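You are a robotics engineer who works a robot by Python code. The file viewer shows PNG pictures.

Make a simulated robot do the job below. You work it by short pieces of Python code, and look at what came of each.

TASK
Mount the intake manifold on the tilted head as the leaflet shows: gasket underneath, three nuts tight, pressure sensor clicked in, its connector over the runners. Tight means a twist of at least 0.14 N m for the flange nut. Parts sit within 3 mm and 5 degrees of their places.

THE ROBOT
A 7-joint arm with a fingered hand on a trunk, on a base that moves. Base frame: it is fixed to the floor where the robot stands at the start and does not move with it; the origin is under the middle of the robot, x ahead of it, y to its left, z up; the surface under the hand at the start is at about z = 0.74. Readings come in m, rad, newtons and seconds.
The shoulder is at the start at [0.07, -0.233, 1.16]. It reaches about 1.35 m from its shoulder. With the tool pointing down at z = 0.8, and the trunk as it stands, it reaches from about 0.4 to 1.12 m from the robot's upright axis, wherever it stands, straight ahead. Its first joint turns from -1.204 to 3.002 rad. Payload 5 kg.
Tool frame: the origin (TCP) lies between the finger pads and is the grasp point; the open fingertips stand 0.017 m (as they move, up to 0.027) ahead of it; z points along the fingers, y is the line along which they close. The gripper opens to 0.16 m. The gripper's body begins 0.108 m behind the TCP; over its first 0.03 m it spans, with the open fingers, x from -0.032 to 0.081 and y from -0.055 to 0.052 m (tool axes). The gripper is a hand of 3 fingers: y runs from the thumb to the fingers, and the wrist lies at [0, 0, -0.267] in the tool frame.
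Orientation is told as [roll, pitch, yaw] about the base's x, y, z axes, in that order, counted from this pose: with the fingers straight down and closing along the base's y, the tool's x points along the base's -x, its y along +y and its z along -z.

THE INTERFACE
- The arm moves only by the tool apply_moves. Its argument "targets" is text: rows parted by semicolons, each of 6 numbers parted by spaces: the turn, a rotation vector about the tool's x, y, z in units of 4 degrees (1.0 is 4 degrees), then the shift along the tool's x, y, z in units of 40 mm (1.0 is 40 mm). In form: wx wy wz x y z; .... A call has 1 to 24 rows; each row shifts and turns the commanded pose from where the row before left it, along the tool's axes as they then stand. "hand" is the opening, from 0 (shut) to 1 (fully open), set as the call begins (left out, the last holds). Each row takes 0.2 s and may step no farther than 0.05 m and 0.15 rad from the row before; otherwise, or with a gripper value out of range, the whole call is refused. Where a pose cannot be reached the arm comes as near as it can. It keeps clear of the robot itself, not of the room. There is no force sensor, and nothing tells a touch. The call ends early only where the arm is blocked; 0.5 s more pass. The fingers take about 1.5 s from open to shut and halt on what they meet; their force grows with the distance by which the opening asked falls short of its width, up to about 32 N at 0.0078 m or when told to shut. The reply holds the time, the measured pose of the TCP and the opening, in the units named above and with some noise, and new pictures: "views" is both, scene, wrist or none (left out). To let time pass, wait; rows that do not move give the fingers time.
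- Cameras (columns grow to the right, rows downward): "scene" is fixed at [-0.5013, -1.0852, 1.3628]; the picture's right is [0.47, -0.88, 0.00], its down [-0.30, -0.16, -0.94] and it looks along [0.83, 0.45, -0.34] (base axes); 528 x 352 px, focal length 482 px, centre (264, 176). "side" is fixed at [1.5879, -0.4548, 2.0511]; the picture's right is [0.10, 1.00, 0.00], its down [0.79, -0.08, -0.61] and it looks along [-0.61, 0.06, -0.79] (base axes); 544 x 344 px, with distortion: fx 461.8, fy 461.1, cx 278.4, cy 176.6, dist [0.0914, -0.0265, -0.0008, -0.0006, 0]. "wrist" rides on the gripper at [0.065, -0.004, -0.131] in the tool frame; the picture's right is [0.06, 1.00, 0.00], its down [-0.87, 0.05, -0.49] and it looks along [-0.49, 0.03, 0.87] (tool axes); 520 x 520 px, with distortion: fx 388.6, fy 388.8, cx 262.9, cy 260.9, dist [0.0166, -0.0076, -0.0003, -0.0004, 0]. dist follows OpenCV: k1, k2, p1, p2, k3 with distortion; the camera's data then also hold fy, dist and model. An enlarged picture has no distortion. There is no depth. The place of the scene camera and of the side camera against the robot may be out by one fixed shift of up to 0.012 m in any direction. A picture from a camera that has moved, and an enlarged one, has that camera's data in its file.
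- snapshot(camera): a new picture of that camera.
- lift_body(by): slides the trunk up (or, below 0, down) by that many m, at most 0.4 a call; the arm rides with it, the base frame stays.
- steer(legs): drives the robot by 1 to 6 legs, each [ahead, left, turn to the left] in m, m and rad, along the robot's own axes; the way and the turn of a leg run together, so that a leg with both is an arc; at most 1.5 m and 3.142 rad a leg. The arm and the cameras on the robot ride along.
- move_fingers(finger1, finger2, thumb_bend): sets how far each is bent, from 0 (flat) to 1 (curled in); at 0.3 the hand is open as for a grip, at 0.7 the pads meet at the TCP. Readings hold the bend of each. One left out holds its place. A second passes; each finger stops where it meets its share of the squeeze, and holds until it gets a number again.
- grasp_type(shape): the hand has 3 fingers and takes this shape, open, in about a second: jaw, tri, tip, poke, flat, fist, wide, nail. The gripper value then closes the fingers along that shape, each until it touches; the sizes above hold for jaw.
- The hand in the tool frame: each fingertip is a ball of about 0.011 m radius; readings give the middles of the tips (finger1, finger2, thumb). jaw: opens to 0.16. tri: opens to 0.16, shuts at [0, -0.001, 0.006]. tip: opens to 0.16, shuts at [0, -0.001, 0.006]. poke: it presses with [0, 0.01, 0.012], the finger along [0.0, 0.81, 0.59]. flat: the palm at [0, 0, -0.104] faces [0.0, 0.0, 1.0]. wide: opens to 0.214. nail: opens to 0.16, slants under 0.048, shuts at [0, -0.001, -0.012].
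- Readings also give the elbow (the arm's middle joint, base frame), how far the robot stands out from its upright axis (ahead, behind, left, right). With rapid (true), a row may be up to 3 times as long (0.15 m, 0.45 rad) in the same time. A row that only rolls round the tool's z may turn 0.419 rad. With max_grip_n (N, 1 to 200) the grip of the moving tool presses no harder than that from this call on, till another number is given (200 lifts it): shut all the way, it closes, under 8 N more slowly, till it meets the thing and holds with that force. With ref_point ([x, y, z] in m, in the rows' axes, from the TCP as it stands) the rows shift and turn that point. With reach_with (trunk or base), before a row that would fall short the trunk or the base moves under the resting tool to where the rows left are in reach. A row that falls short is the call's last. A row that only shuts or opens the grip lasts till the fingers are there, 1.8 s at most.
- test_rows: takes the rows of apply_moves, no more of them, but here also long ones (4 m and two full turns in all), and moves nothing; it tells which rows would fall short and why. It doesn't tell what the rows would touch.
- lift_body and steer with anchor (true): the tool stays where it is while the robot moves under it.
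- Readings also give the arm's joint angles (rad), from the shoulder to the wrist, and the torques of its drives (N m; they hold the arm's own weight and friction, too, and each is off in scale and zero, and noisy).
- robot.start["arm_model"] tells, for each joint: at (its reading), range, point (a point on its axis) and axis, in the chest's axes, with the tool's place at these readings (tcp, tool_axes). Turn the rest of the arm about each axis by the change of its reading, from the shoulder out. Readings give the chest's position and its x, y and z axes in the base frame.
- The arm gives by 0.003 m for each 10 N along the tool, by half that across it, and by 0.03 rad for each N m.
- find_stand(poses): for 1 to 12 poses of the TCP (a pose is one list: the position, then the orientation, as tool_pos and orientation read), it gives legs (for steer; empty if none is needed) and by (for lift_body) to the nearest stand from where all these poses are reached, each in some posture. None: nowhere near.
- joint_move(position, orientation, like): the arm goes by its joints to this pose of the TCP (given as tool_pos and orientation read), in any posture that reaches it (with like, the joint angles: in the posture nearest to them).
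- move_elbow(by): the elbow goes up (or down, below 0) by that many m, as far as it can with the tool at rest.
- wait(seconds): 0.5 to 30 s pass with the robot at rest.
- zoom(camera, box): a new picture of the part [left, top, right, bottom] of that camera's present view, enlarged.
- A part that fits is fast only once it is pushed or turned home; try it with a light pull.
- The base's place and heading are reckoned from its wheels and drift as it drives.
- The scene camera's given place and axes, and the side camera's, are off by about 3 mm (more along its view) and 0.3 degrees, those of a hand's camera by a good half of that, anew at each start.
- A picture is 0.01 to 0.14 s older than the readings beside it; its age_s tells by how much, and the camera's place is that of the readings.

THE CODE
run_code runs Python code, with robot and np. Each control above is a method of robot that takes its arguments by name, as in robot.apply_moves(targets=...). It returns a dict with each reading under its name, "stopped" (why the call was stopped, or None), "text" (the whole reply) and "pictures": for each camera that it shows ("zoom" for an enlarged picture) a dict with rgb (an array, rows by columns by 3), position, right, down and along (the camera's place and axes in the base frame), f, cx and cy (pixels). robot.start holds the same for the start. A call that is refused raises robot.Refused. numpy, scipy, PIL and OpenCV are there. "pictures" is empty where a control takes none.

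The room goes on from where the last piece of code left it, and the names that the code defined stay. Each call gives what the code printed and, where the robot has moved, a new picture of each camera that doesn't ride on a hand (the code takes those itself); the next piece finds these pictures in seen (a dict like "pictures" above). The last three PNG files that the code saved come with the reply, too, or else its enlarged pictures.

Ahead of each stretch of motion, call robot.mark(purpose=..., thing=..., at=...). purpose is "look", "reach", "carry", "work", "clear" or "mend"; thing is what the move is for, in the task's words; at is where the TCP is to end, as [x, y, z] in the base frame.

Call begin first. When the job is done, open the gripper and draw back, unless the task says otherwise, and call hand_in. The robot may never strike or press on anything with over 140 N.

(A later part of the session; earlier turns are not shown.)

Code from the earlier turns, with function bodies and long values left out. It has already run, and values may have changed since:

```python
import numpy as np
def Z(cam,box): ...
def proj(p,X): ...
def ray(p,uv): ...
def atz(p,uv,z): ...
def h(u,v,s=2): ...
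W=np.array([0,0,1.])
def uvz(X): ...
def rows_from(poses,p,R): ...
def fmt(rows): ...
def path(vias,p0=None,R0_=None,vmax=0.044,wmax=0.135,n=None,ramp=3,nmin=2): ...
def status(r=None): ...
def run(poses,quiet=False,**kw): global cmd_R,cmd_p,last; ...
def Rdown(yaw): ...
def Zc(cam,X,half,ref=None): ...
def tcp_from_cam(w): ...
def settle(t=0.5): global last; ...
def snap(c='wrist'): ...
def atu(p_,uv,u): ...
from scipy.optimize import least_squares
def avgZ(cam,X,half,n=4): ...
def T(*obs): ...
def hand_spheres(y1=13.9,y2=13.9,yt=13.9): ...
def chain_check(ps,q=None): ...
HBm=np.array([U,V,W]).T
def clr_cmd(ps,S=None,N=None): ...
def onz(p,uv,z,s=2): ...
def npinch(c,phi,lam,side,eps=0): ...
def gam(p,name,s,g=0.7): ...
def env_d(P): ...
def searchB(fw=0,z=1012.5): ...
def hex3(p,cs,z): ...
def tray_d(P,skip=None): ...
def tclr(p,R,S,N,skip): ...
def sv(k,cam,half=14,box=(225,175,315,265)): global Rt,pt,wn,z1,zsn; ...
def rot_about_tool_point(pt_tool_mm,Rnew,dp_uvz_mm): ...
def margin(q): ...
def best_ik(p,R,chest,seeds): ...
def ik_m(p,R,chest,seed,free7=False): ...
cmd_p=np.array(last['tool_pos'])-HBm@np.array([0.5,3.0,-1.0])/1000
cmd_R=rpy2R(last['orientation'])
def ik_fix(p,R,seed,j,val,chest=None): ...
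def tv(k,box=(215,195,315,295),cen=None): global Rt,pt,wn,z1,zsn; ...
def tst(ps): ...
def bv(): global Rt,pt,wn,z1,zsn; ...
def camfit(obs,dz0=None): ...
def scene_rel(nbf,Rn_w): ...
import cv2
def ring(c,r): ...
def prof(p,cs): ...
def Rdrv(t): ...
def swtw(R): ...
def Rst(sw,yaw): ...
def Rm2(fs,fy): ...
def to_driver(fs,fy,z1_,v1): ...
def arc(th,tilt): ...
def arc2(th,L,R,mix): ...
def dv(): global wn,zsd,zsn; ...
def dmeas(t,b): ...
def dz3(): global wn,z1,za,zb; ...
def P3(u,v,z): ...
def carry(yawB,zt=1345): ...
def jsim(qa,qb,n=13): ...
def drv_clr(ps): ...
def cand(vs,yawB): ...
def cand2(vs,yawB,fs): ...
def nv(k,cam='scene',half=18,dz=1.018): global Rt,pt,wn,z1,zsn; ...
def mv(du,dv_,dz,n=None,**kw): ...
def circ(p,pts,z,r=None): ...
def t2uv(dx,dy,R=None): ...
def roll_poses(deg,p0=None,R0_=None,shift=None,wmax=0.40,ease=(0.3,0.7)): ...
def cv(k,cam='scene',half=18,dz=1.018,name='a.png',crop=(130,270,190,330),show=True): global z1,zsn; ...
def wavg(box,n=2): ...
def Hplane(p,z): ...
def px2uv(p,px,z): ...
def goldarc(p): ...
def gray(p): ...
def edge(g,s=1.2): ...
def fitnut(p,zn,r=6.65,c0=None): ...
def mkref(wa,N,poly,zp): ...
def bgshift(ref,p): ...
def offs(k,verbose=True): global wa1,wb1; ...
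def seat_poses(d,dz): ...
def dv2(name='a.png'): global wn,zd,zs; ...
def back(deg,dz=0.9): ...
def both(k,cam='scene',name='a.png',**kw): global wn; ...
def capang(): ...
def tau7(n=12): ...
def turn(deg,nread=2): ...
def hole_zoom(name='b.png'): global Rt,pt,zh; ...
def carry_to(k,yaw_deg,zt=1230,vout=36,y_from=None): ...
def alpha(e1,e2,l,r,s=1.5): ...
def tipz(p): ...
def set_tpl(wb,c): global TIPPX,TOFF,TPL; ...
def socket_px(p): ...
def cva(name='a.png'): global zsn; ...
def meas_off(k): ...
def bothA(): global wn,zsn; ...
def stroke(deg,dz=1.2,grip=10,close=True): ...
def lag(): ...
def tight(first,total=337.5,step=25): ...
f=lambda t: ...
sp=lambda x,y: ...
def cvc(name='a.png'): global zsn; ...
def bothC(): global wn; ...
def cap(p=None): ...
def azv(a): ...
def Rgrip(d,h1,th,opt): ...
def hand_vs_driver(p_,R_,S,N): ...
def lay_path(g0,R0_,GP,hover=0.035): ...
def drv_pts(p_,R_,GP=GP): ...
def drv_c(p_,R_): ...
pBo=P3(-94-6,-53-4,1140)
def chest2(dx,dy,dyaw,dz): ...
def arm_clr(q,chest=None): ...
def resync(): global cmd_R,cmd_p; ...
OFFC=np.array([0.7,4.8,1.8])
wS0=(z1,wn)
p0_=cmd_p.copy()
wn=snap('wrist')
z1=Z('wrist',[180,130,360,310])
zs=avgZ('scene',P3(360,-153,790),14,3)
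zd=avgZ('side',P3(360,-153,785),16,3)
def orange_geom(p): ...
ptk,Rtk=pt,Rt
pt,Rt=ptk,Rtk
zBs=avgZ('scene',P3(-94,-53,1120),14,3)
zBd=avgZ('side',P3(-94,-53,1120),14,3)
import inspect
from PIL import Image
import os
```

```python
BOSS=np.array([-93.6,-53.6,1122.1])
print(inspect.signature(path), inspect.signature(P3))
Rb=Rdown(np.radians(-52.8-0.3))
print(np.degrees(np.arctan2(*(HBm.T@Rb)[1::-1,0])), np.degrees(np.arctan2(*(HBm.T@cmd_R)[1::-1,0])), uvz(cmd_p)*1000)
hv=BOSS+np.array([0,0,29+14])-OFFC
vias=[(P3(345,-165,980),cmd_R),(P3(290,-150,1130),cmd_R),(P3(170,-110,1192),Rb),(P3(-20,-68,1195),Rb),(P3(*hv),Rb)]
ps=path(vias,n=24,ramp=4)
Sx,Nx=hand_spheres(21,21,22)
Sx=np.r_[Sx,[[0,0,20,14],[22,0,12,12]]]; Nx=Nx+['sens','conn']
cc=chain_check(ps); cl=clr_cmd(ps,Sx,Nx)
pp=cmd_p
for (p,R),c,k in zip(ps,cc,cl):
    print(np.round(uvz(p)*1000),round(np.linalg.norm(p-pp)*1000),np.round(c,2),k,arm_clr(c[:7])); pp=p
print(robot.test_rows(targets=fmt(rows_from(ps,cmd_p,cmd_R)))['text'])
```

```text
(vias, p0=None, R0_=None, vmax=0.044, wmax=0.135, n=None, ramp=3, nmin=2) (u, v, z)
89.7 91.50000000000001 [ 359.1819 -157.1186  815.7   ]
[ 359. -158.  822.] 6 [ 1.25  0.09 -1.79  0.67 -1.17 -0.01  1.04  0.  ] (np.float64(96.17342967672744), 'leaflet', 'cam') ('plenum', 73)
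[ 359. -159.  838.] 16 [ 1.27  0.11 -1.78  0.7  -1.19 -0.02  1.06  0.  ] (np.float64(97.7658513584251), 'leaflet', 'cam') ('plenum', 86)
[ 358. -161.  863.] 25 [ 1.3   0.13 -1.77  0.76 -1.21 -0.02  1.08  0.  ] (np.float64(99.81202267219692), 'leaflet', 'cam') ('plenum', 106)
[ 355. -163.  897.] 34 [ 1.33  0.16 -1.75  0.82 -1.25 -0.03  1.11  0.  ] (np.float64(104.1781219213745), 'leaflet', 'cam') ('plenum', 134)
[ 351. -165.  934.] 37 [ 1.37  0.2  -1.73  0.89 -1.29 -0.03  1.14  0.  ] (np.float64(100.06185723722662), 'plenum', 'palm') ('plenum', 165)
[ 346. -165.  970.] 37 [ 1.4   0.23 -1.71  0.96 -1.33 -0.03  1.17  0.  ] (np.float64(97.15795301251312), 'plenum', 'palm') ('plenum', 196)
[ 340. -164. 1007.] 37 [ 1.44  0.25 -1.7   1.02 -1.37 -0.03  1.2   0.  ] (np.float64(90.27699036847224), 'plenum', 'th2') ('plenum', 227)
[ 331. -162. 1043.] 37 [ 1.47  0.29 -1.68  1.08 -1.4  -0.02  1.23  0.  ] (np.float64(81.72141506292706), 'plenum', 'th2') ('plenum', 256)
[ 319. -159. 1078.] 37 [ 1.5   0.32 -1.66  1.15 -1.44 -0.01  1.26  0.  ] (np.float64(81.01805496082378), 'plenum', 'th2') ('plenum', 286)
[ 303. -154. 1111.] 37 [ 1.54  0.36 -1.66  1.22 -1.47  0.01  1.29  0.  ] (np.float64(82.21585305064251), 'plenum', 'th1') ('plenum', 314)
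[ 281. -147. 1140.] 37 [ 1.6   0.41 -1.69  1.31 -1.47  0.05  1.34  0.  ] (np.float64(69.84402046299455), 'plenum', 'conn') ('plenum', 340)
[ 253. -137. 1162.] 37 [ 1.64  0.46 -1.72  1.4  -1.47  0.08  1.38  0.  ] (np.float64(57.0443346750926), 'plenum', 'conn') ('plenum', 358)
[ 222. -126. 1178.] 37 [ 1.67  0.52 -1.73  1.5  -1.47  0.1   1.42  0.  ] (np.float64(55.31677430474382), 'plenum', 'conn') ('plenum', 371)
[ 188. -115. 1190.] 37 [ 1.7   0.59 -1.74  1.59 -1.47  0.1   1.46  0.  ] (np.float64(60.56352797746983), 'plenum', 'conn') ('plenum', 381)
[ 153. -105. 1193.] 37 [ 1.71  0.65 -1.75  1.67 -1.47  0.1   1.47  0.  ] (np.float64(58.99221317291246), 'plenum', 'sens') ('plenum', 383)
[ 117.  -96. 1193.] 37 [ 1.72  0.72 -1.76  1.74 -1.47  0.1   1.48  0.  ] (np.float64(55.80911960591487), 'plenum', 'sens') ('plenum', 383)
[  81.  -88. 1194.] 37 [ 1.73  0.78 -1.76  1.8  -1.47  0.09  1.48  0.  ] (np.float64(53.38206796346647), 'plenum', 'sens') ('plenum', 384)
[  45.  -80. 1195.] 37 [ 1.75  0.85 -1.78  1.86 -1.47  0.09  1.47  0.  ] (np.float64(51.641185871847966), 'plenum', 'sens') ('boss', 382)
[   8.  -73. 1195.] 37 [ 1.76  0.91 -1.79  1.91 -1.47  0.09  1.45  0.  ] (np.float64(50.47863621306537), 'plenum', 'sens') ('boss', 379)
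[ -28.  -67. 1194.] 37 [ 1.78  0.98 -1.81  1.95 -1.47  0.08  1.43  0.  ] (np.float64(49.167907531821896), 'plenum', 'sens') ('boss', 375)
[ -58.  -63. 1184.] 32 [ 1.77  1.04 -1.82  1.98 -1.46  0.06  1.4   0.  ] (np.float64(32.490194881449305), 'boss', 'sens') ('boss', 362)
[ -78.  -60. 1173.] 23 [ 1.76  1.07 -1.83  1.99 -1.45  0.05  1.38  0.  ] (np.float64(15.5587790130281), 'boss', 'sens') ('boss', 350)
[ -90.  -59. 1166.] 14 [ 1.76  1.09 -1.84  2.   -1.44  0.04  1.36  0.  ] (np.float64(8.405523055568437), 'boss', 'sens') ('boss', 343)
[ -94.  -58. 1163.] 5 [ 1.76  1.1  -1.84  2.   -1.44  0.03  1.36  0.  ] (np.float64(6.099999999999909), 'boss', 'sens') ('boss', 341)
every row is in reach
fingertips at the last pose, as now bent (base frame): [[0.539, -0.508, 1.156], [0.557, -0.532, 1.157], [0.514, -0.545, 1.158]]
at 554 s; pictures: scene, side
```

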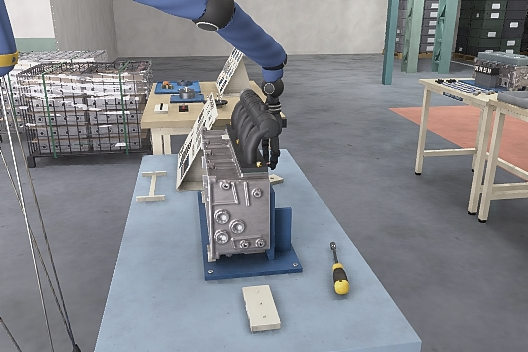

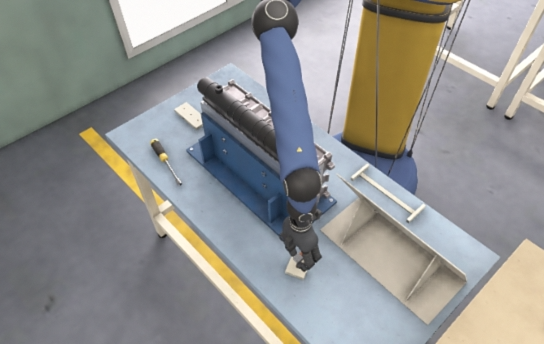

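```python
robot.mark(purpose='carry',thing='pressure sensor',at=[float(x) for x in ps[-1][0]])
run(ps)
settle(0.5); status()
w=Z('wrist',[180,130,360,310]); pt,Rt=tcp_from_cam(w)
print(orange_geom(w))
ws=robot.snapshot(camera='wrist')['pictures']['wrist']; gam(ws,'c.png',1.5)
Xc=P3(*(BOSS+[0,0,18]))
zs=avgZ('scene',Xc,18,3); zd=avgZ('side',Xc,22,3)
gam(zs,'a.png',2); gam(zd,'b.png',2)
```

```text
t 559.5 stopped None uvz [-0.0952 -0.0597  1.1633] rpy [ -0.17   0.11 -52.94] w 0.0208 | err mm [-0.89 -1.26  0.  ] deg [-0.01  0.21  0.16]
   q [1.984, 1.045, -2.135, 2.018, -1.307, 0.093, 1.388] elbow [0.1414, -0.6575, 1.6348] trunk [-0.922, 0.018]
   tips [[0.0148, 0.0195, 0.0068], [-0.0152, 0.0198, 0.0062], [0.0004, -0.0213, 0.0039]] tau [35.85, -12.55, 16.25, -2.5, 0.14, 0.04, 0.13]
t 560.0 stopped None uvz [-0.0957 -0.0594  1.1636] rpy [ -0.17   0.11 -52.94] w 0.0208 | err mm [-1.35 -1.04  0.3 ] deg [-0.01  0.21  0.16]
   q [1.984, 1.047, -2.135, 2.019, -1.307, 0.093, 1.388] elbow [0.1414, -0.6575, 1.6348] trunk [-0.922, 0.018]
   tips [[0.0148, 0.0195, 0.0068], [-0.0152, 0.0198, 0.0062], [0.0004, -0.0213, 0.0039]] tau [35.92, -13.99, 17.95, 0.37, 0.37, 0.02, 0.01]
{'z': np.float64(3.97), 'y': np.float64(0.28), 'yaw': np.float64(1.04), 'area': 21446, 'c': array([263.4, 142.3])}
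at 560 s; pictures: scene, side, c.png, a.png, b.png
```

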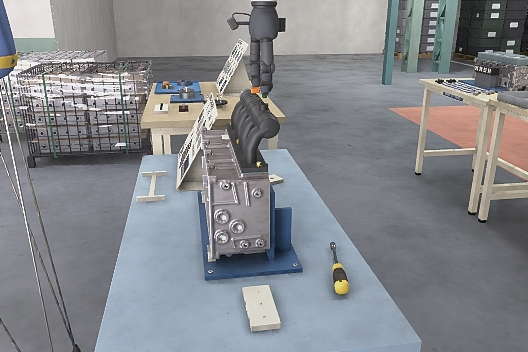

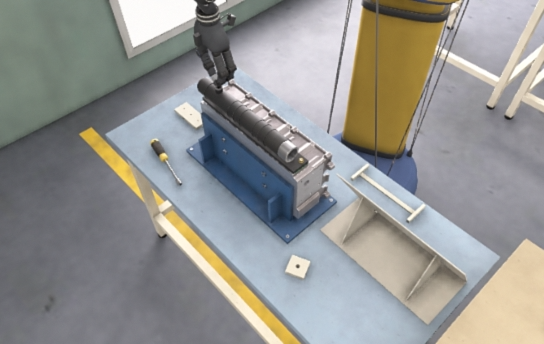

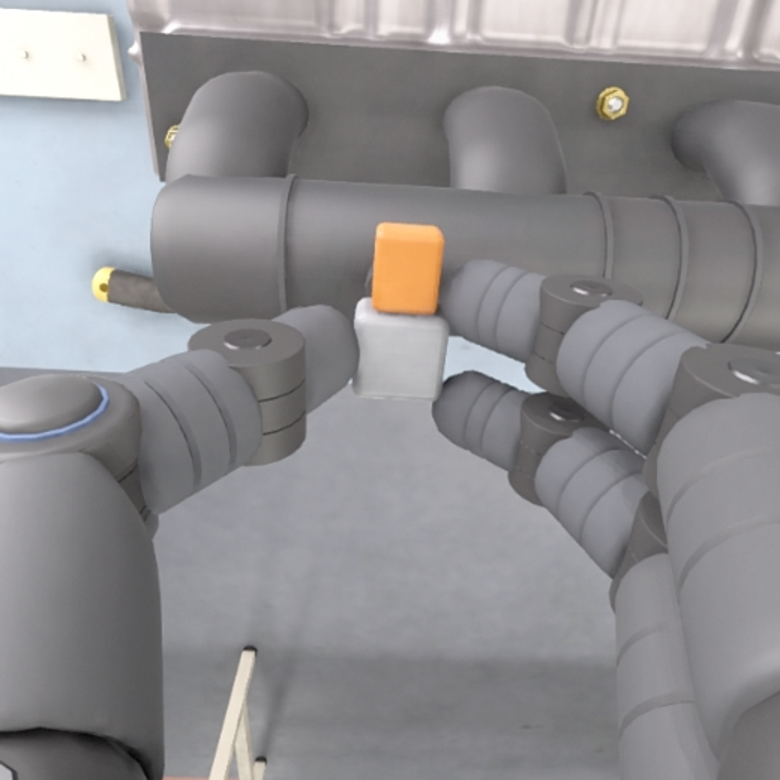

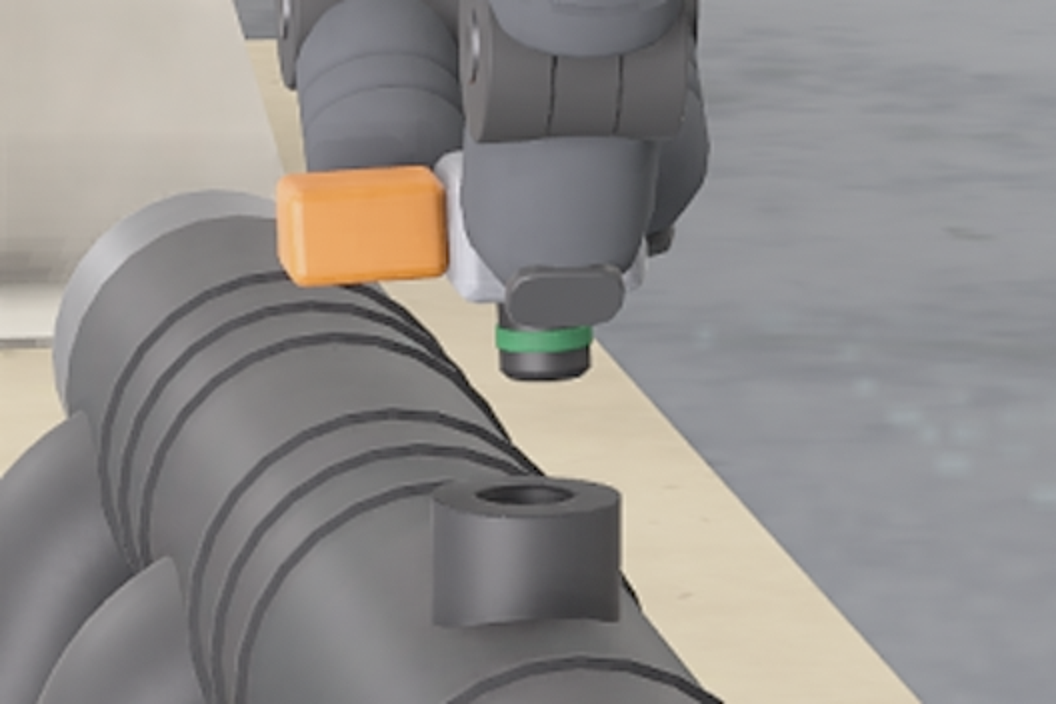

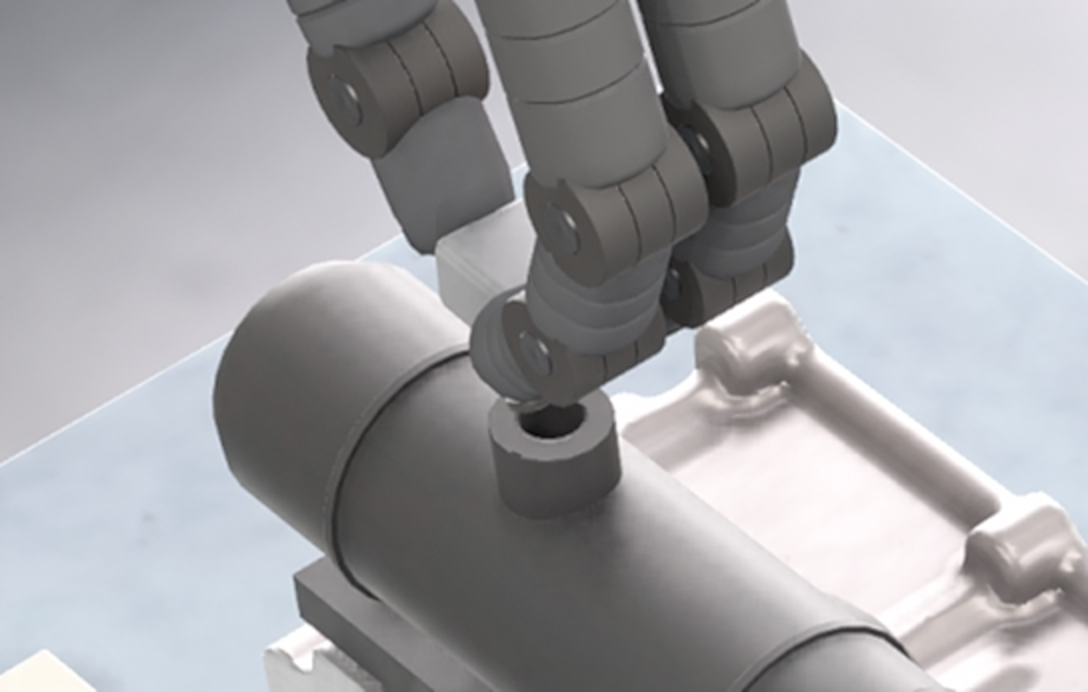

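```python
zw=wavg([220,140,320,240]) if 'box' in str(inspect.signature(wavg)) else None
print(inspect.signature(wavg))
if zw is None:
    zz=[Z('wrist',[220,140,320,240]) for _ in range(4)]; zw=dict(zz[0]); zw['rgb']=np.mean([q['rgb'] for q in zz],0)
gam(zw,'c.png',2,0.8)
zs2=avgZ('scene',P3(*(BOSS+[0,0,14])),12,4); gam(zs2,'a.png',2)
zd2=avgZ('side',P3(*(BOSS+[0,0,20])),13,4); gam(zd2,'b.png',2)
```

```text
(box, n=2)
at 560 s; pictures: c.png, a.png, b.png
```

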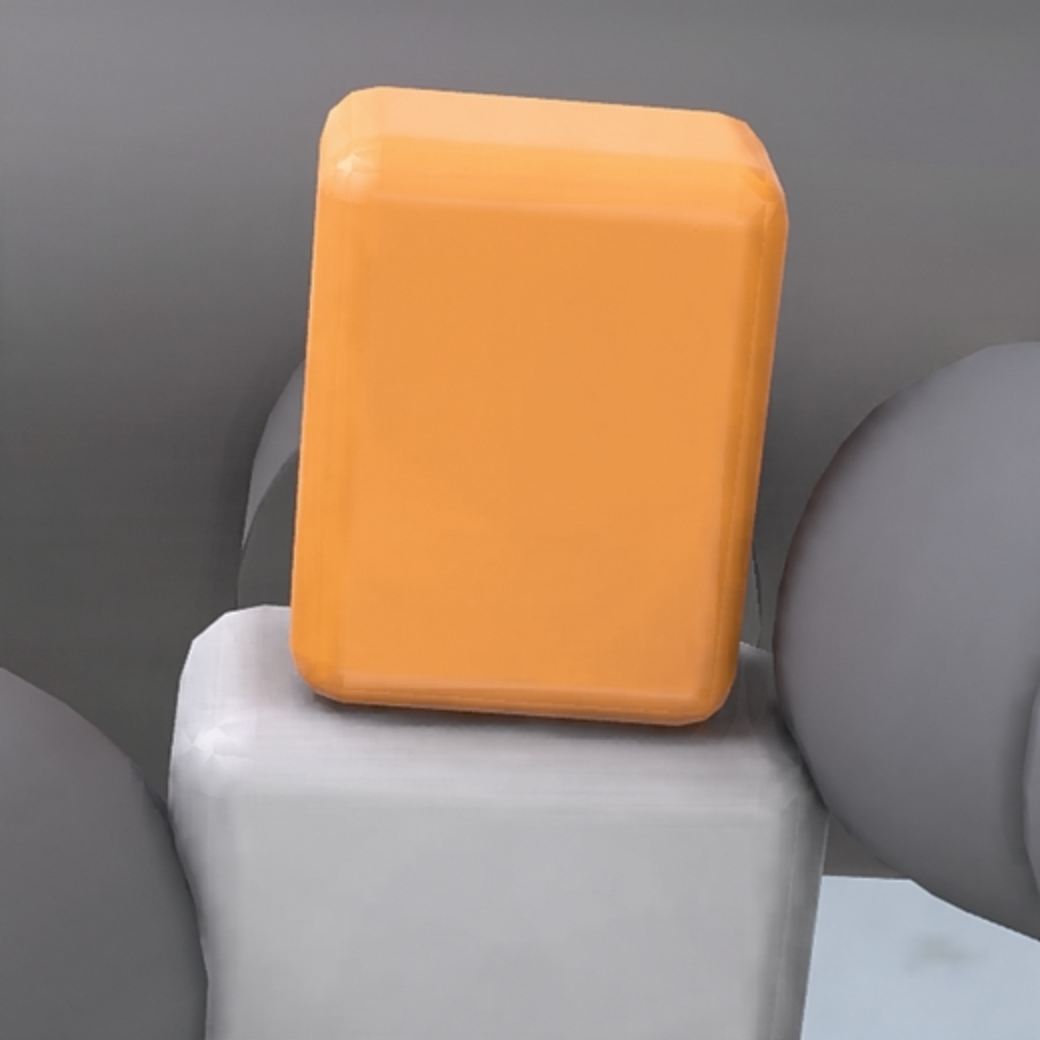

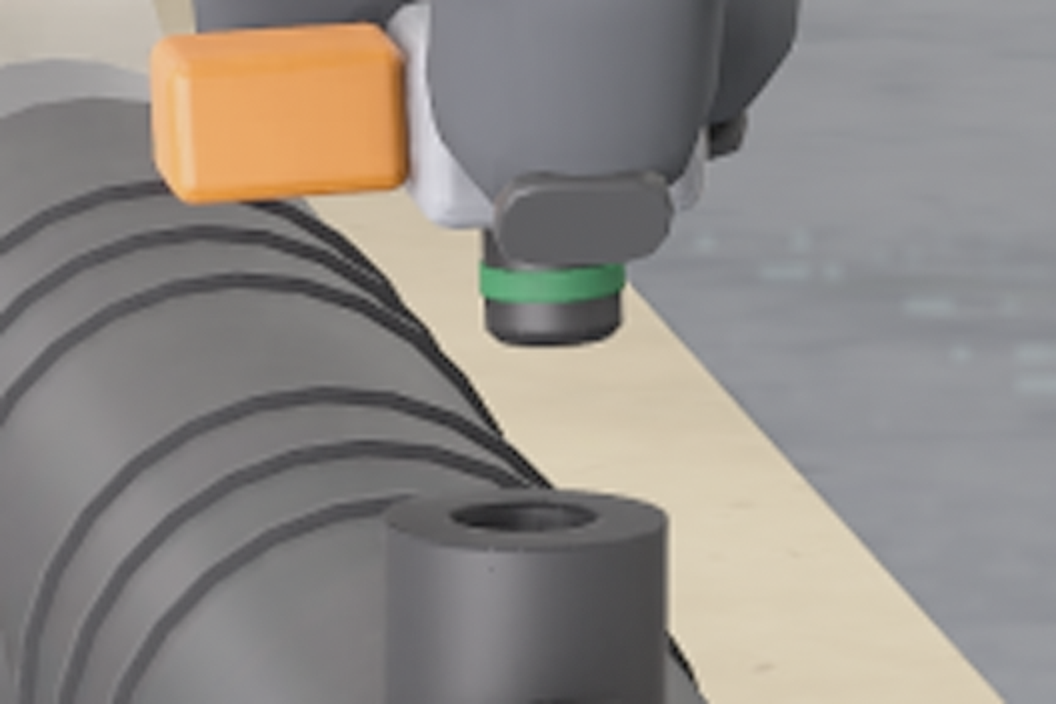

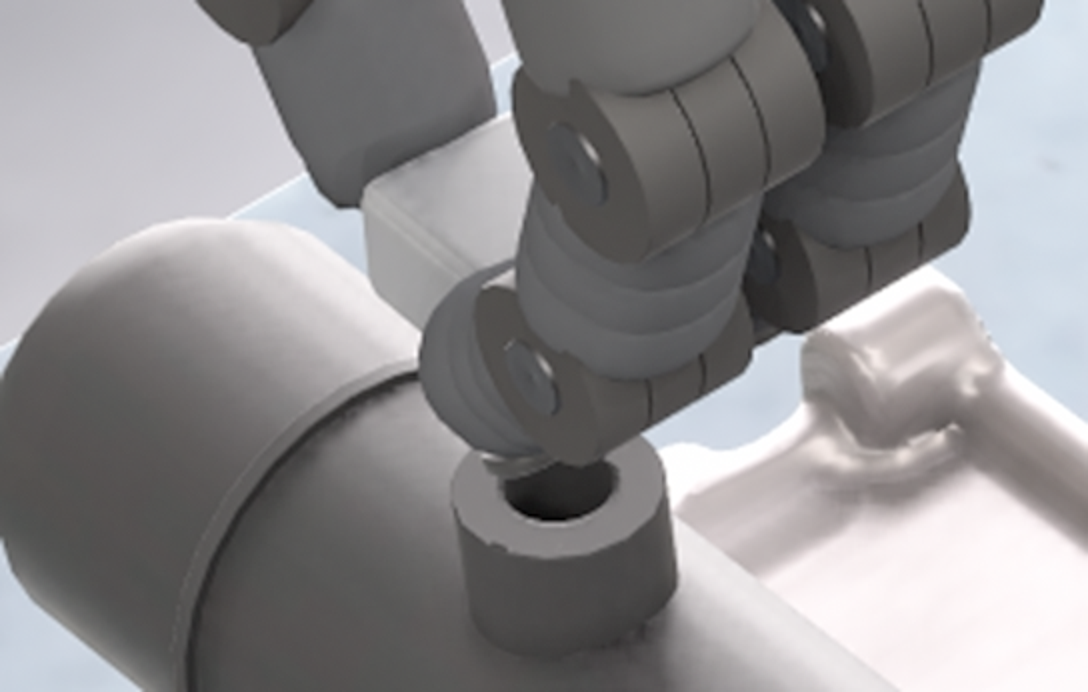

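```python
pt,Rt=tcp_from_cam(zw)
for z_ in (42,44,46):
    a=onz(zw,(237,605),z_); b=onz(zw,(762,630),z_); print(z_,a,b,(a+b)/2,np.linalg.norm(a-b))
for z_ in (6,9,12):
    a=onz(zw,(168,800),z_); b=onz(zw,(826,830),z_); print('body',z_,a,b,(a+b)/2,np.linalg.norm(a-b))
    a=onz(zw,(293,600),z_); b=onz(zw,(743,620),z_); print('conn',z_,a,b,(a+b)/2,np.linalg.norm(a-b))
# scene
def atu_(p,uv,u):
    d=HBm.T@ray(p,uv); o=uvz(p['position'])*1000; return o+d*(u-o[0])/d[0]
for u in (-93.6,):
    print('stem',atu_(zs2,h(553.5,330),u),'bore',atu_(zs2,h(526.5,517),u))
print('boss edge dir', np.degrees(np.arctan2(*(HBm.T@Rt)[1::-1,0])))
```

```text
42 [  1.2401 -10.7848  42.    ] [ 1.5353 12.9394 42.    ] [ 1.3877  1.0773 42.    ] 23.725981521425723
44 [  0.4925 -10.8482  44.    ] [ 0.7912 13.1502 44.    ] [ 0.6419  1.151  44.    ] 24.000270325141628
46 [ -0.255  -10.9116  46.    ] [ 0.0471 13.3611 46.    ] [-0.1039  1.2247 46.    ] 24.274559128857533
body 6 [  7.0263 -11.8865   6.    ] [ 7.3488 12.2715  6.    ] [7.1875 0.1925 6.    ] 24.16007471880083
conn 6 [15.0079 -7.6577  6.    ] [15.2626  8.4281  6.    ] [15.1352  0.3852  6.    ] 16.087802937714635
body 9 [  5.737  -12.0307   9.    ] [ 6.0667 12.6562  9.    ] [5.9019 0.3128 9.    ] 24.68912744986946
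conn 9 [13.8935 -7.7093  9.    ] [14.1537  8.7287  9.    ] [14.0236  0.5097  9.    ] 16.440090593285028
body 12 [  4.4478 -12.1749  12.    ] [ 4.7845 13.041  12.    ] [ 4.6162  0.4331 12.    ] 25.21818018093809
conn 12 [12.779  -7.7609 12.    ] [13.0449  9.0293 12.    ] [12.912   0.6342 12.    ] 16.79237824885542
stem [ -93.6     -55.8535 1137.8307] bore [ -93.6     -53.5731 1122.1718]
boss edge dir 89.92708295100442
at 560 s; pictures: none, as the robot has not moved
```

```python
robot.mark(purpose='carry',thing='pressure sensor',at=[float(x) for x in cmd_p+HBm@np.array([0.9,2.1,-13.5])/1000])
mv(0.9,2.1,-13.5,n=4)
zw=wavg([220,140,320,240]); gam(zw,'c.png',2,0.8); pt,Rt=tcp_from_cam(zw)
zs2=avgZ('scene',P3(*(BOSS+[0,0,8])),12,4); gam(zs2,'a.png',2)
zd2=avgZ('side',P3(*(BOSS+[0,0,14])),13,4); gam(zd2,'b.png',2)
```

```text
t 561.7 stopped None uvz [-0.0939 -0.0561  1.1501] rpy [ -0.17   0.11 -52.94] w 0.0197 | err mm [-0.49  0.17  0.3 ] deg [-0.01  0.21  0.16]
   q [1.963, 1.045, -2.135, 2.023, -1.293, 0.075, 1.393] elbow [0.1426, -0.6554, 1.6316] trunk [-0.922, 0.018]
   tips [[0.0148, 0.0195, 0.0068], [-0.0152, 0.0198, 0.0062], [0.0004, -0.0213, 0.0039]] tau [36.74, -12.16, 17.39, -0.85, 0.36, -0.28, 0.15]
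at 562 s; pictures: scene, side, c.png, a.png, b.png
```

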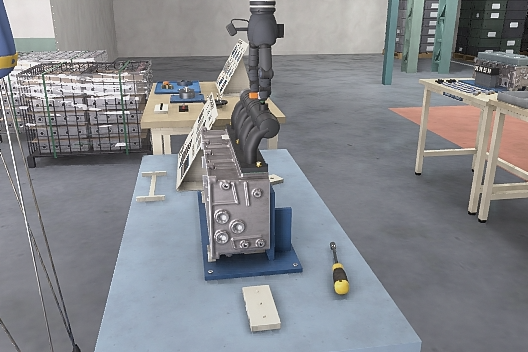

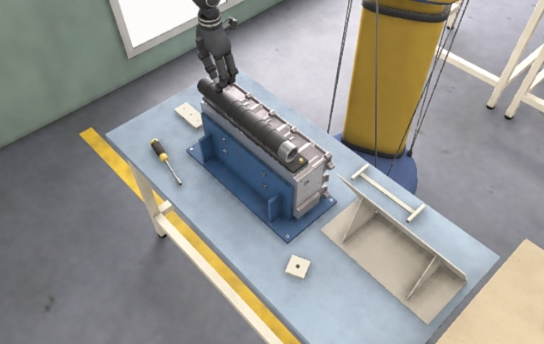

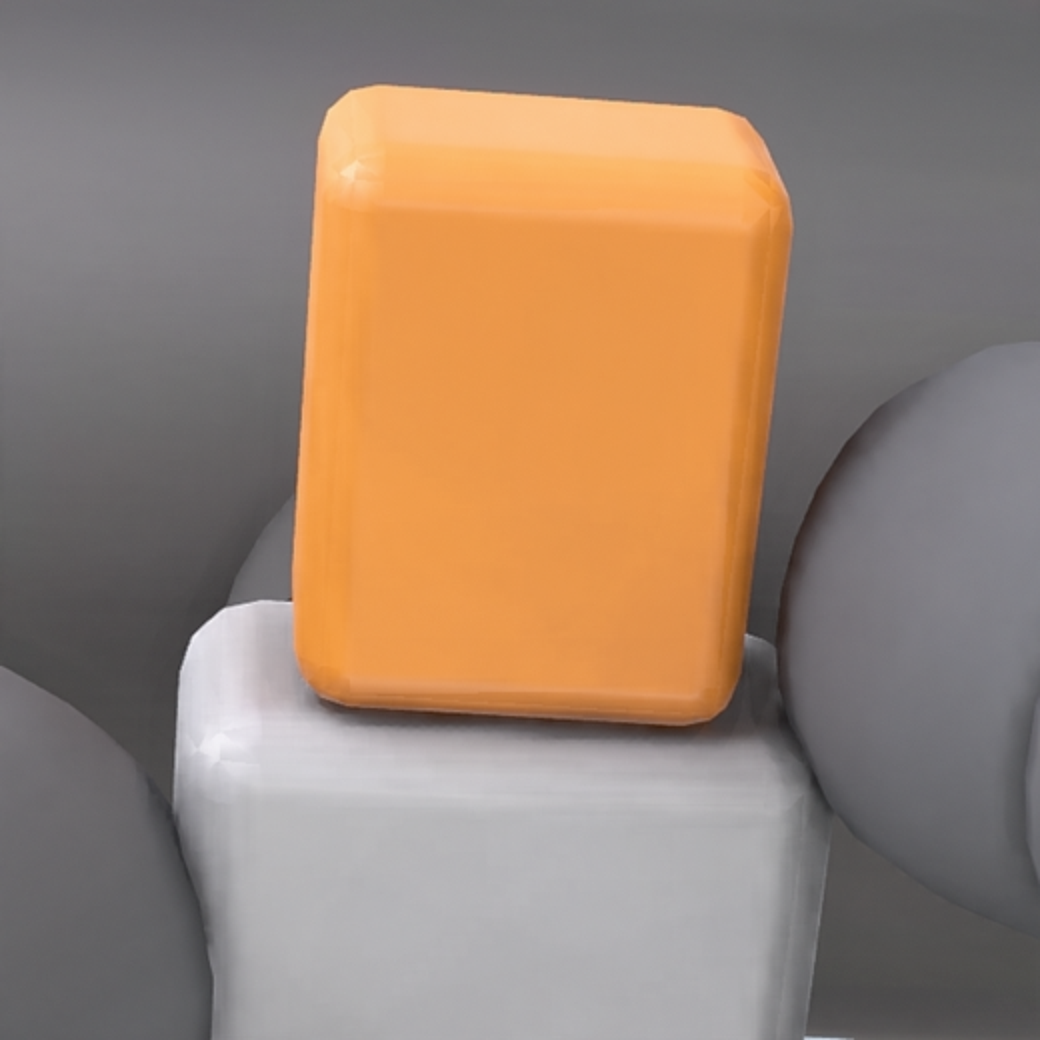

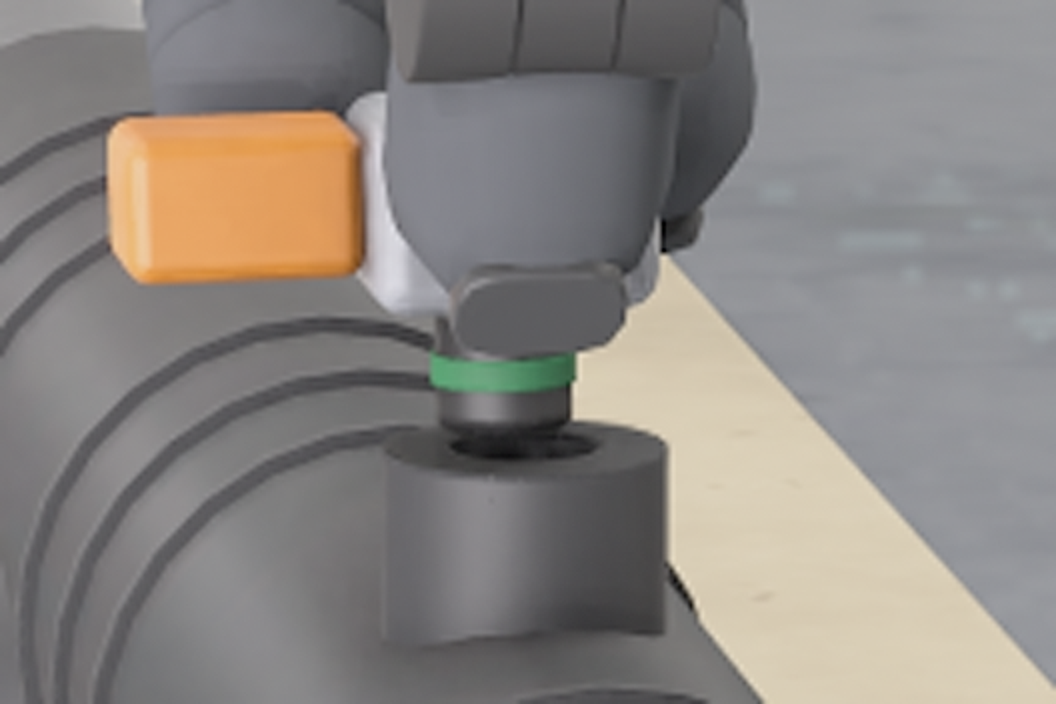

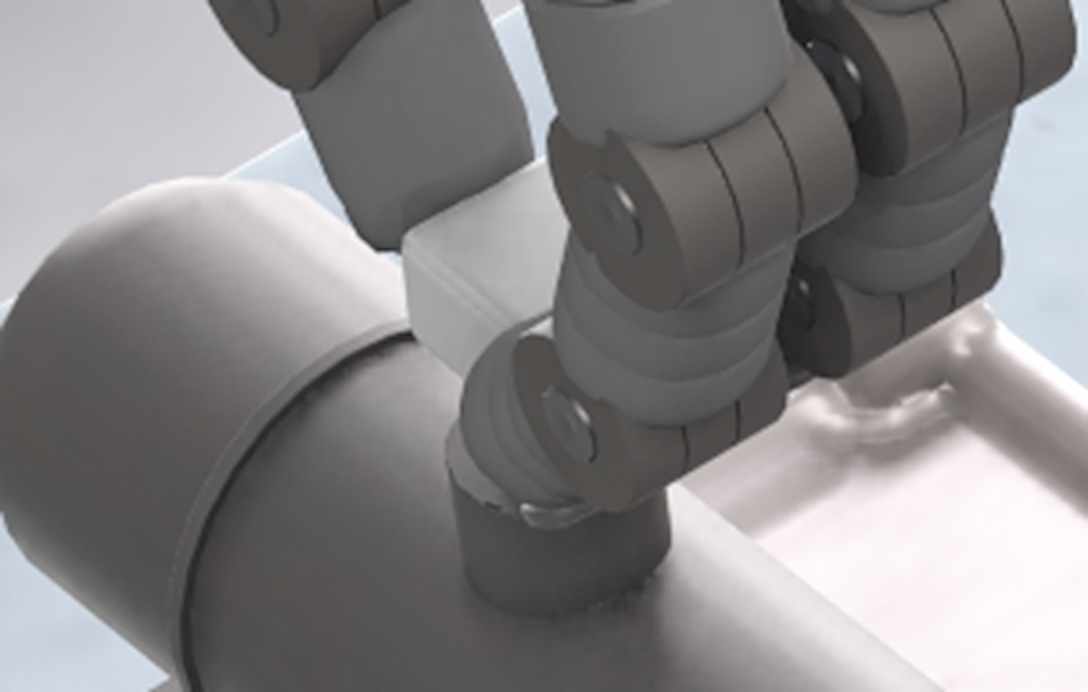

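```python
zd_prev=Zc('side',P3(*(BOSS+[0,0,20])),13); zs_prev=Zc('scene',P3(*(BOSS+[0,0,14])),12)
# sensor displacement between the two hovers
def solve_disp(pairs):
    def f(d):
        r=[]
        for X,pic,uv in pairs: r+=list(proj(pic,P3(*(X+d)))-np.array(uv))
        return r
    s=least_squares(f,[0,0,0.]); return s.x,s.fun
Xs=atu_(zs_prev,h(553.5,283),-94.5)
Xk=uvz(atz(zd_prev,h(362,197),(Xs[2]+19)/1000))*1000
print(Xs,Xk)
print(solve_disp([(Xs,zs2,h(503.5,372)),(Xk,zd2,h(402,249))]))
print('stem',atu_(zs2,h(506,422),-93.6),'bore',atu_(zs2,h(526,446),-93.6))
# wrist: boss rim points
for uv in [(229,603),(255,545),(293,495)]: print(onz(zw,uv,30.5))
```

```text
[ -94.5     -55.7106 1141.9338] [-107.7311  -65.1426 1160.9338]
(array([  1.6414,   3.6895, -13.6752]), array([ 1.913 ,  0.7531,  2.2017, -1.5937]))
stem [ -93.6     -51.8392 1124.3032] bore [ -93.6     -53.5307 1122.2238]
[  5.616  -10.7648  30.5   ]
[ 8.2309 -9.7734 30.5   ]
[10.4946 -8.2854 30.5   ]
at 562 s; pictures: 2417_zoom.png, 2419_zoom.png
```

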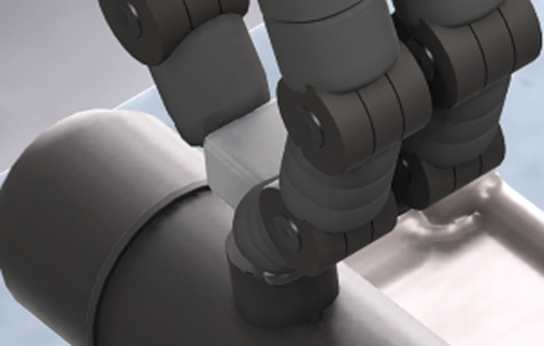

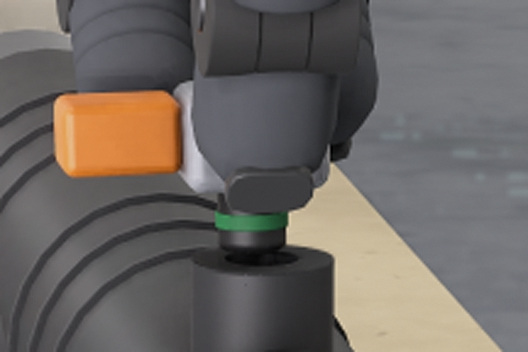

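```python
mv(-0.6,-1.6,-1.0,n=2)
zw=wavg([220,140,320,240]); pt,Rt=tcp_from_cam(zw); gam(zw,'c.png',2,0.8)
zs3=avgZ('scene',P3(*(BOSS+[0,0,8])),12,4); gam(zs3,'a.png',2)
zd3=avgZ('side',P3(*(BOSS+[0,0,14])),13,4); gam(zd3,'b.png',2)
```

```text
t 562.3 stopped None uvz [-0.095  -0.0567  1.1487] rpy [ -0.17   0.11 -52.94] w 0.0197 | err mm [-0.95  1.2  -0.1 ] deg [-0.01  0.21  0.16]
   q [1.962, 1.047, -2.136, 2.019, -1.292, 0.073, 1.389] elbow [0.1416, -0.6565, 1.6292] trunk [-0.922, 0.018]
   tips [[0.0148, 0.0195, 0.0068], [-0.0152, 0.0198, 0.0062], [0.0004, -0.0213, 0.0039]] tau [36.93, -12.39, 17.08, -1.6, 0.67, -0.11, -0.05]
at 562 s; pictures: scene, side, c.png, a.png, b.png
```

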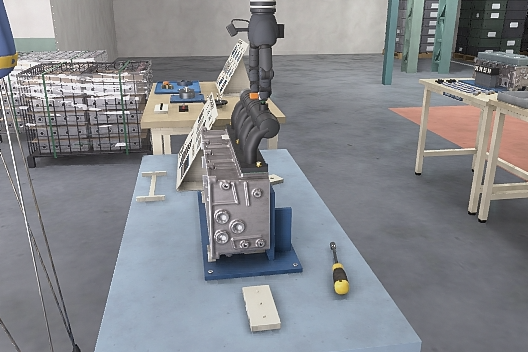

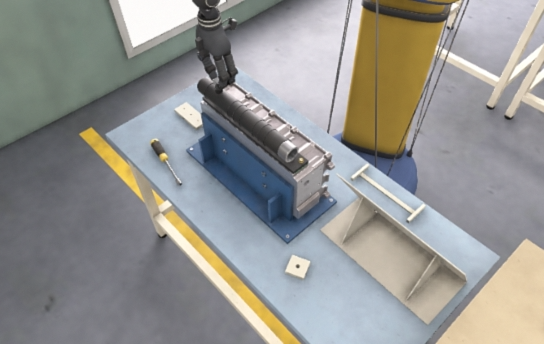

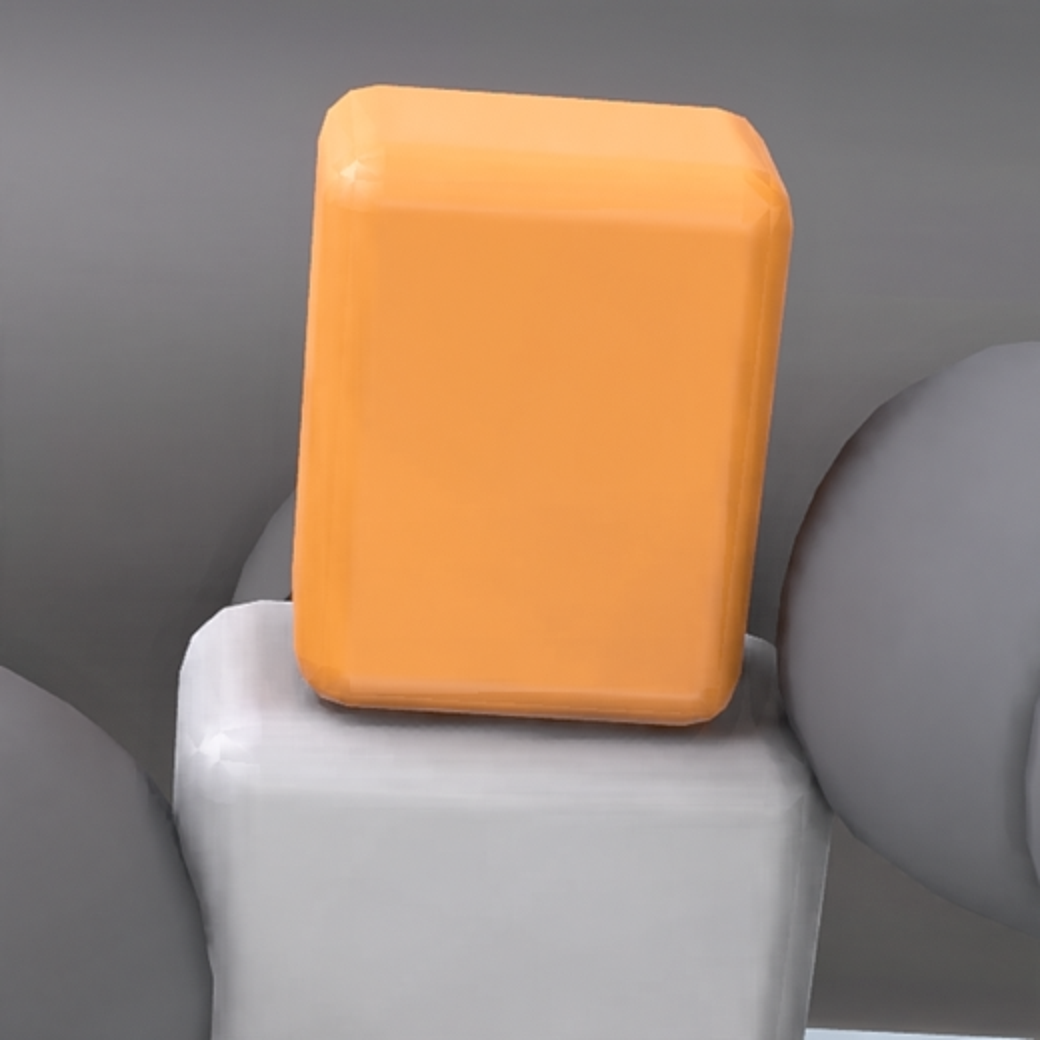

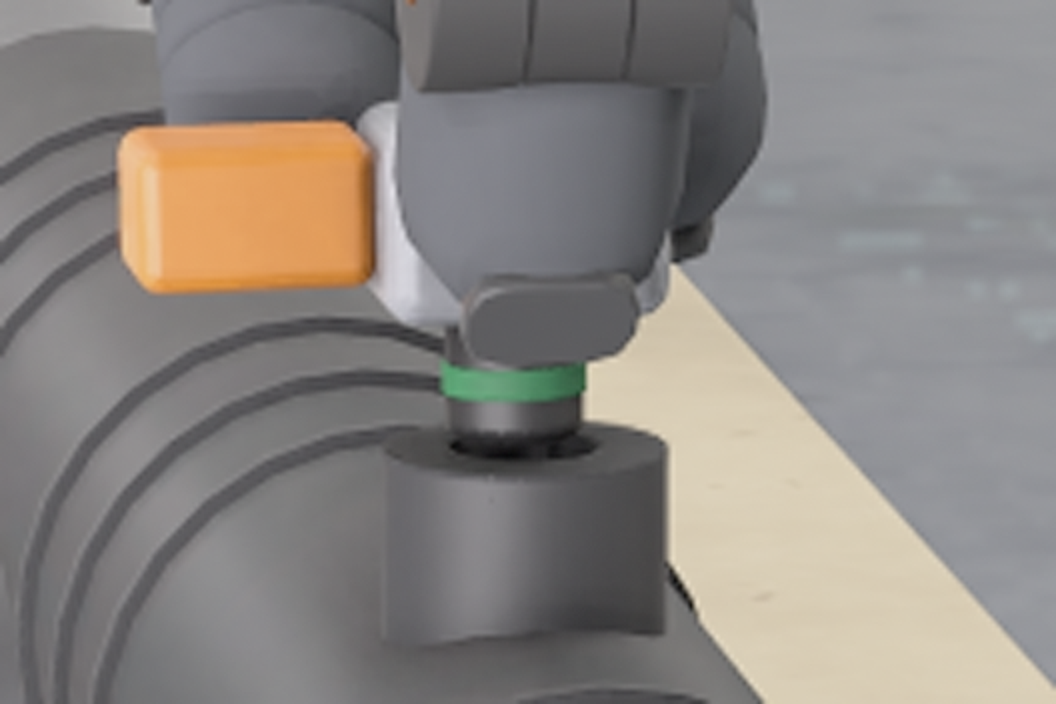

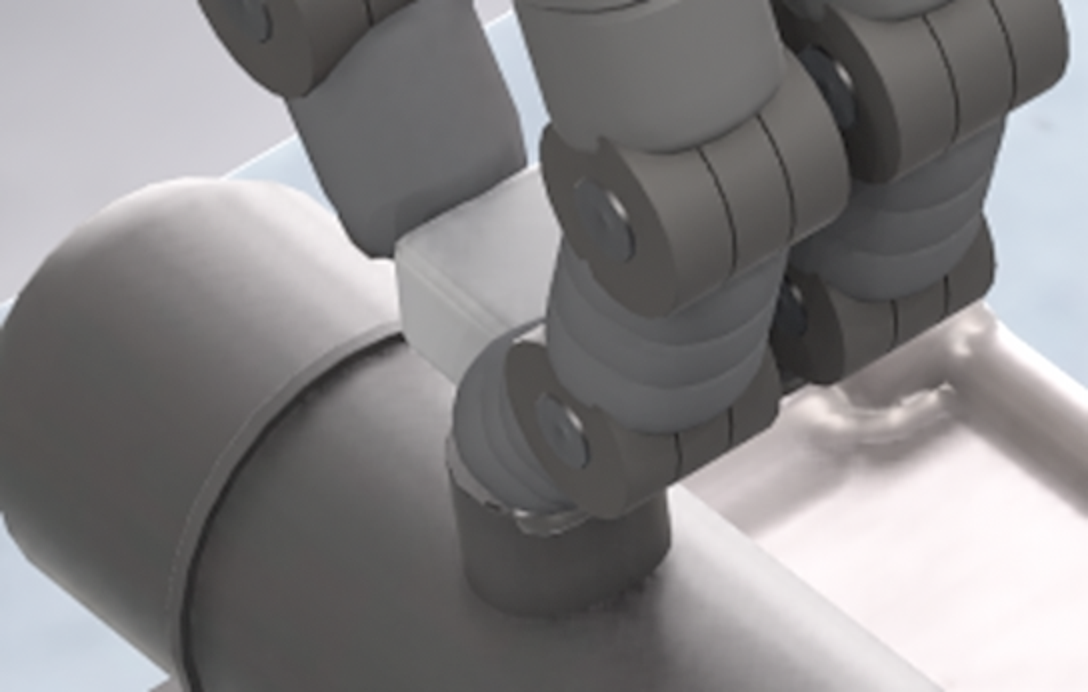

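```python
print(solve_disp([(Xs,zs3,h(513.5,382)),(Xk,zd3,h(395,256))]))
robot.mark(purpose='work',thing='pressure sensor',at=[float(x) for x in cmd_p+HBm@np.array([-0.1,-0.8,-5])/1000])
p1=cmd_p+HBm@np.array([-0.1,-0.8,-0.4])/1000
dzv=lambda d: np.array([0,0,d/1000])
run([(p1,cmd_R),(p1+dzv(-0.8),cmd_R),(p1+dzv(-2.5),cmd_R),(p1+dzv(-4.5),cmd_R)])
def look3():
    global zw,zs3,zd3,pt,Rt
    zw=wavg([200,130,340,270]); pt,Rt=tcp_from_cam(zw); gam(zw,'c.png',2,0.8)
    zs3=avgZ('scene',P3(*(BOSS+[0,0,8])),12,4); gam(zs3,'a.png',2)
    zd3=avgZ('side',P3(*(BOSS+[0,0,14])),13,4); gam(zd3,'b.png',2)
look3()
```

```text
(array([  1.2508,   2.9057, -14.4635]), array([ 1.9068,  0.7475,  2.196 , -1.585 ]))
t 563.5 stopped None uvz [-0.0938 -0.0598  1.1436] rpy [ -0.06   0.23 -52.94] w 0.0191 | err mm [ 0.29 -1.13 -0.3 ] deg [0.15 0.18 0.16]
   q [1.955, 1.042, -2.147, 2.011, -1.278, 0.068, 1.384] elbow [0.1482, -0.6554, 1.6293] trunk [-0.922, 0.018]
   tips [[0.0151, 0.0183, 0.0057], [-0.0152, 0.0194, 0.0063], [0.0003, -0.0199, 0.0037]] tau [35.94, -10.32, 16.08, -2.52, -0.07, -0.48, 0.13]
at 563 s; pictures: scene, side, c.png, a.png, b.png
```

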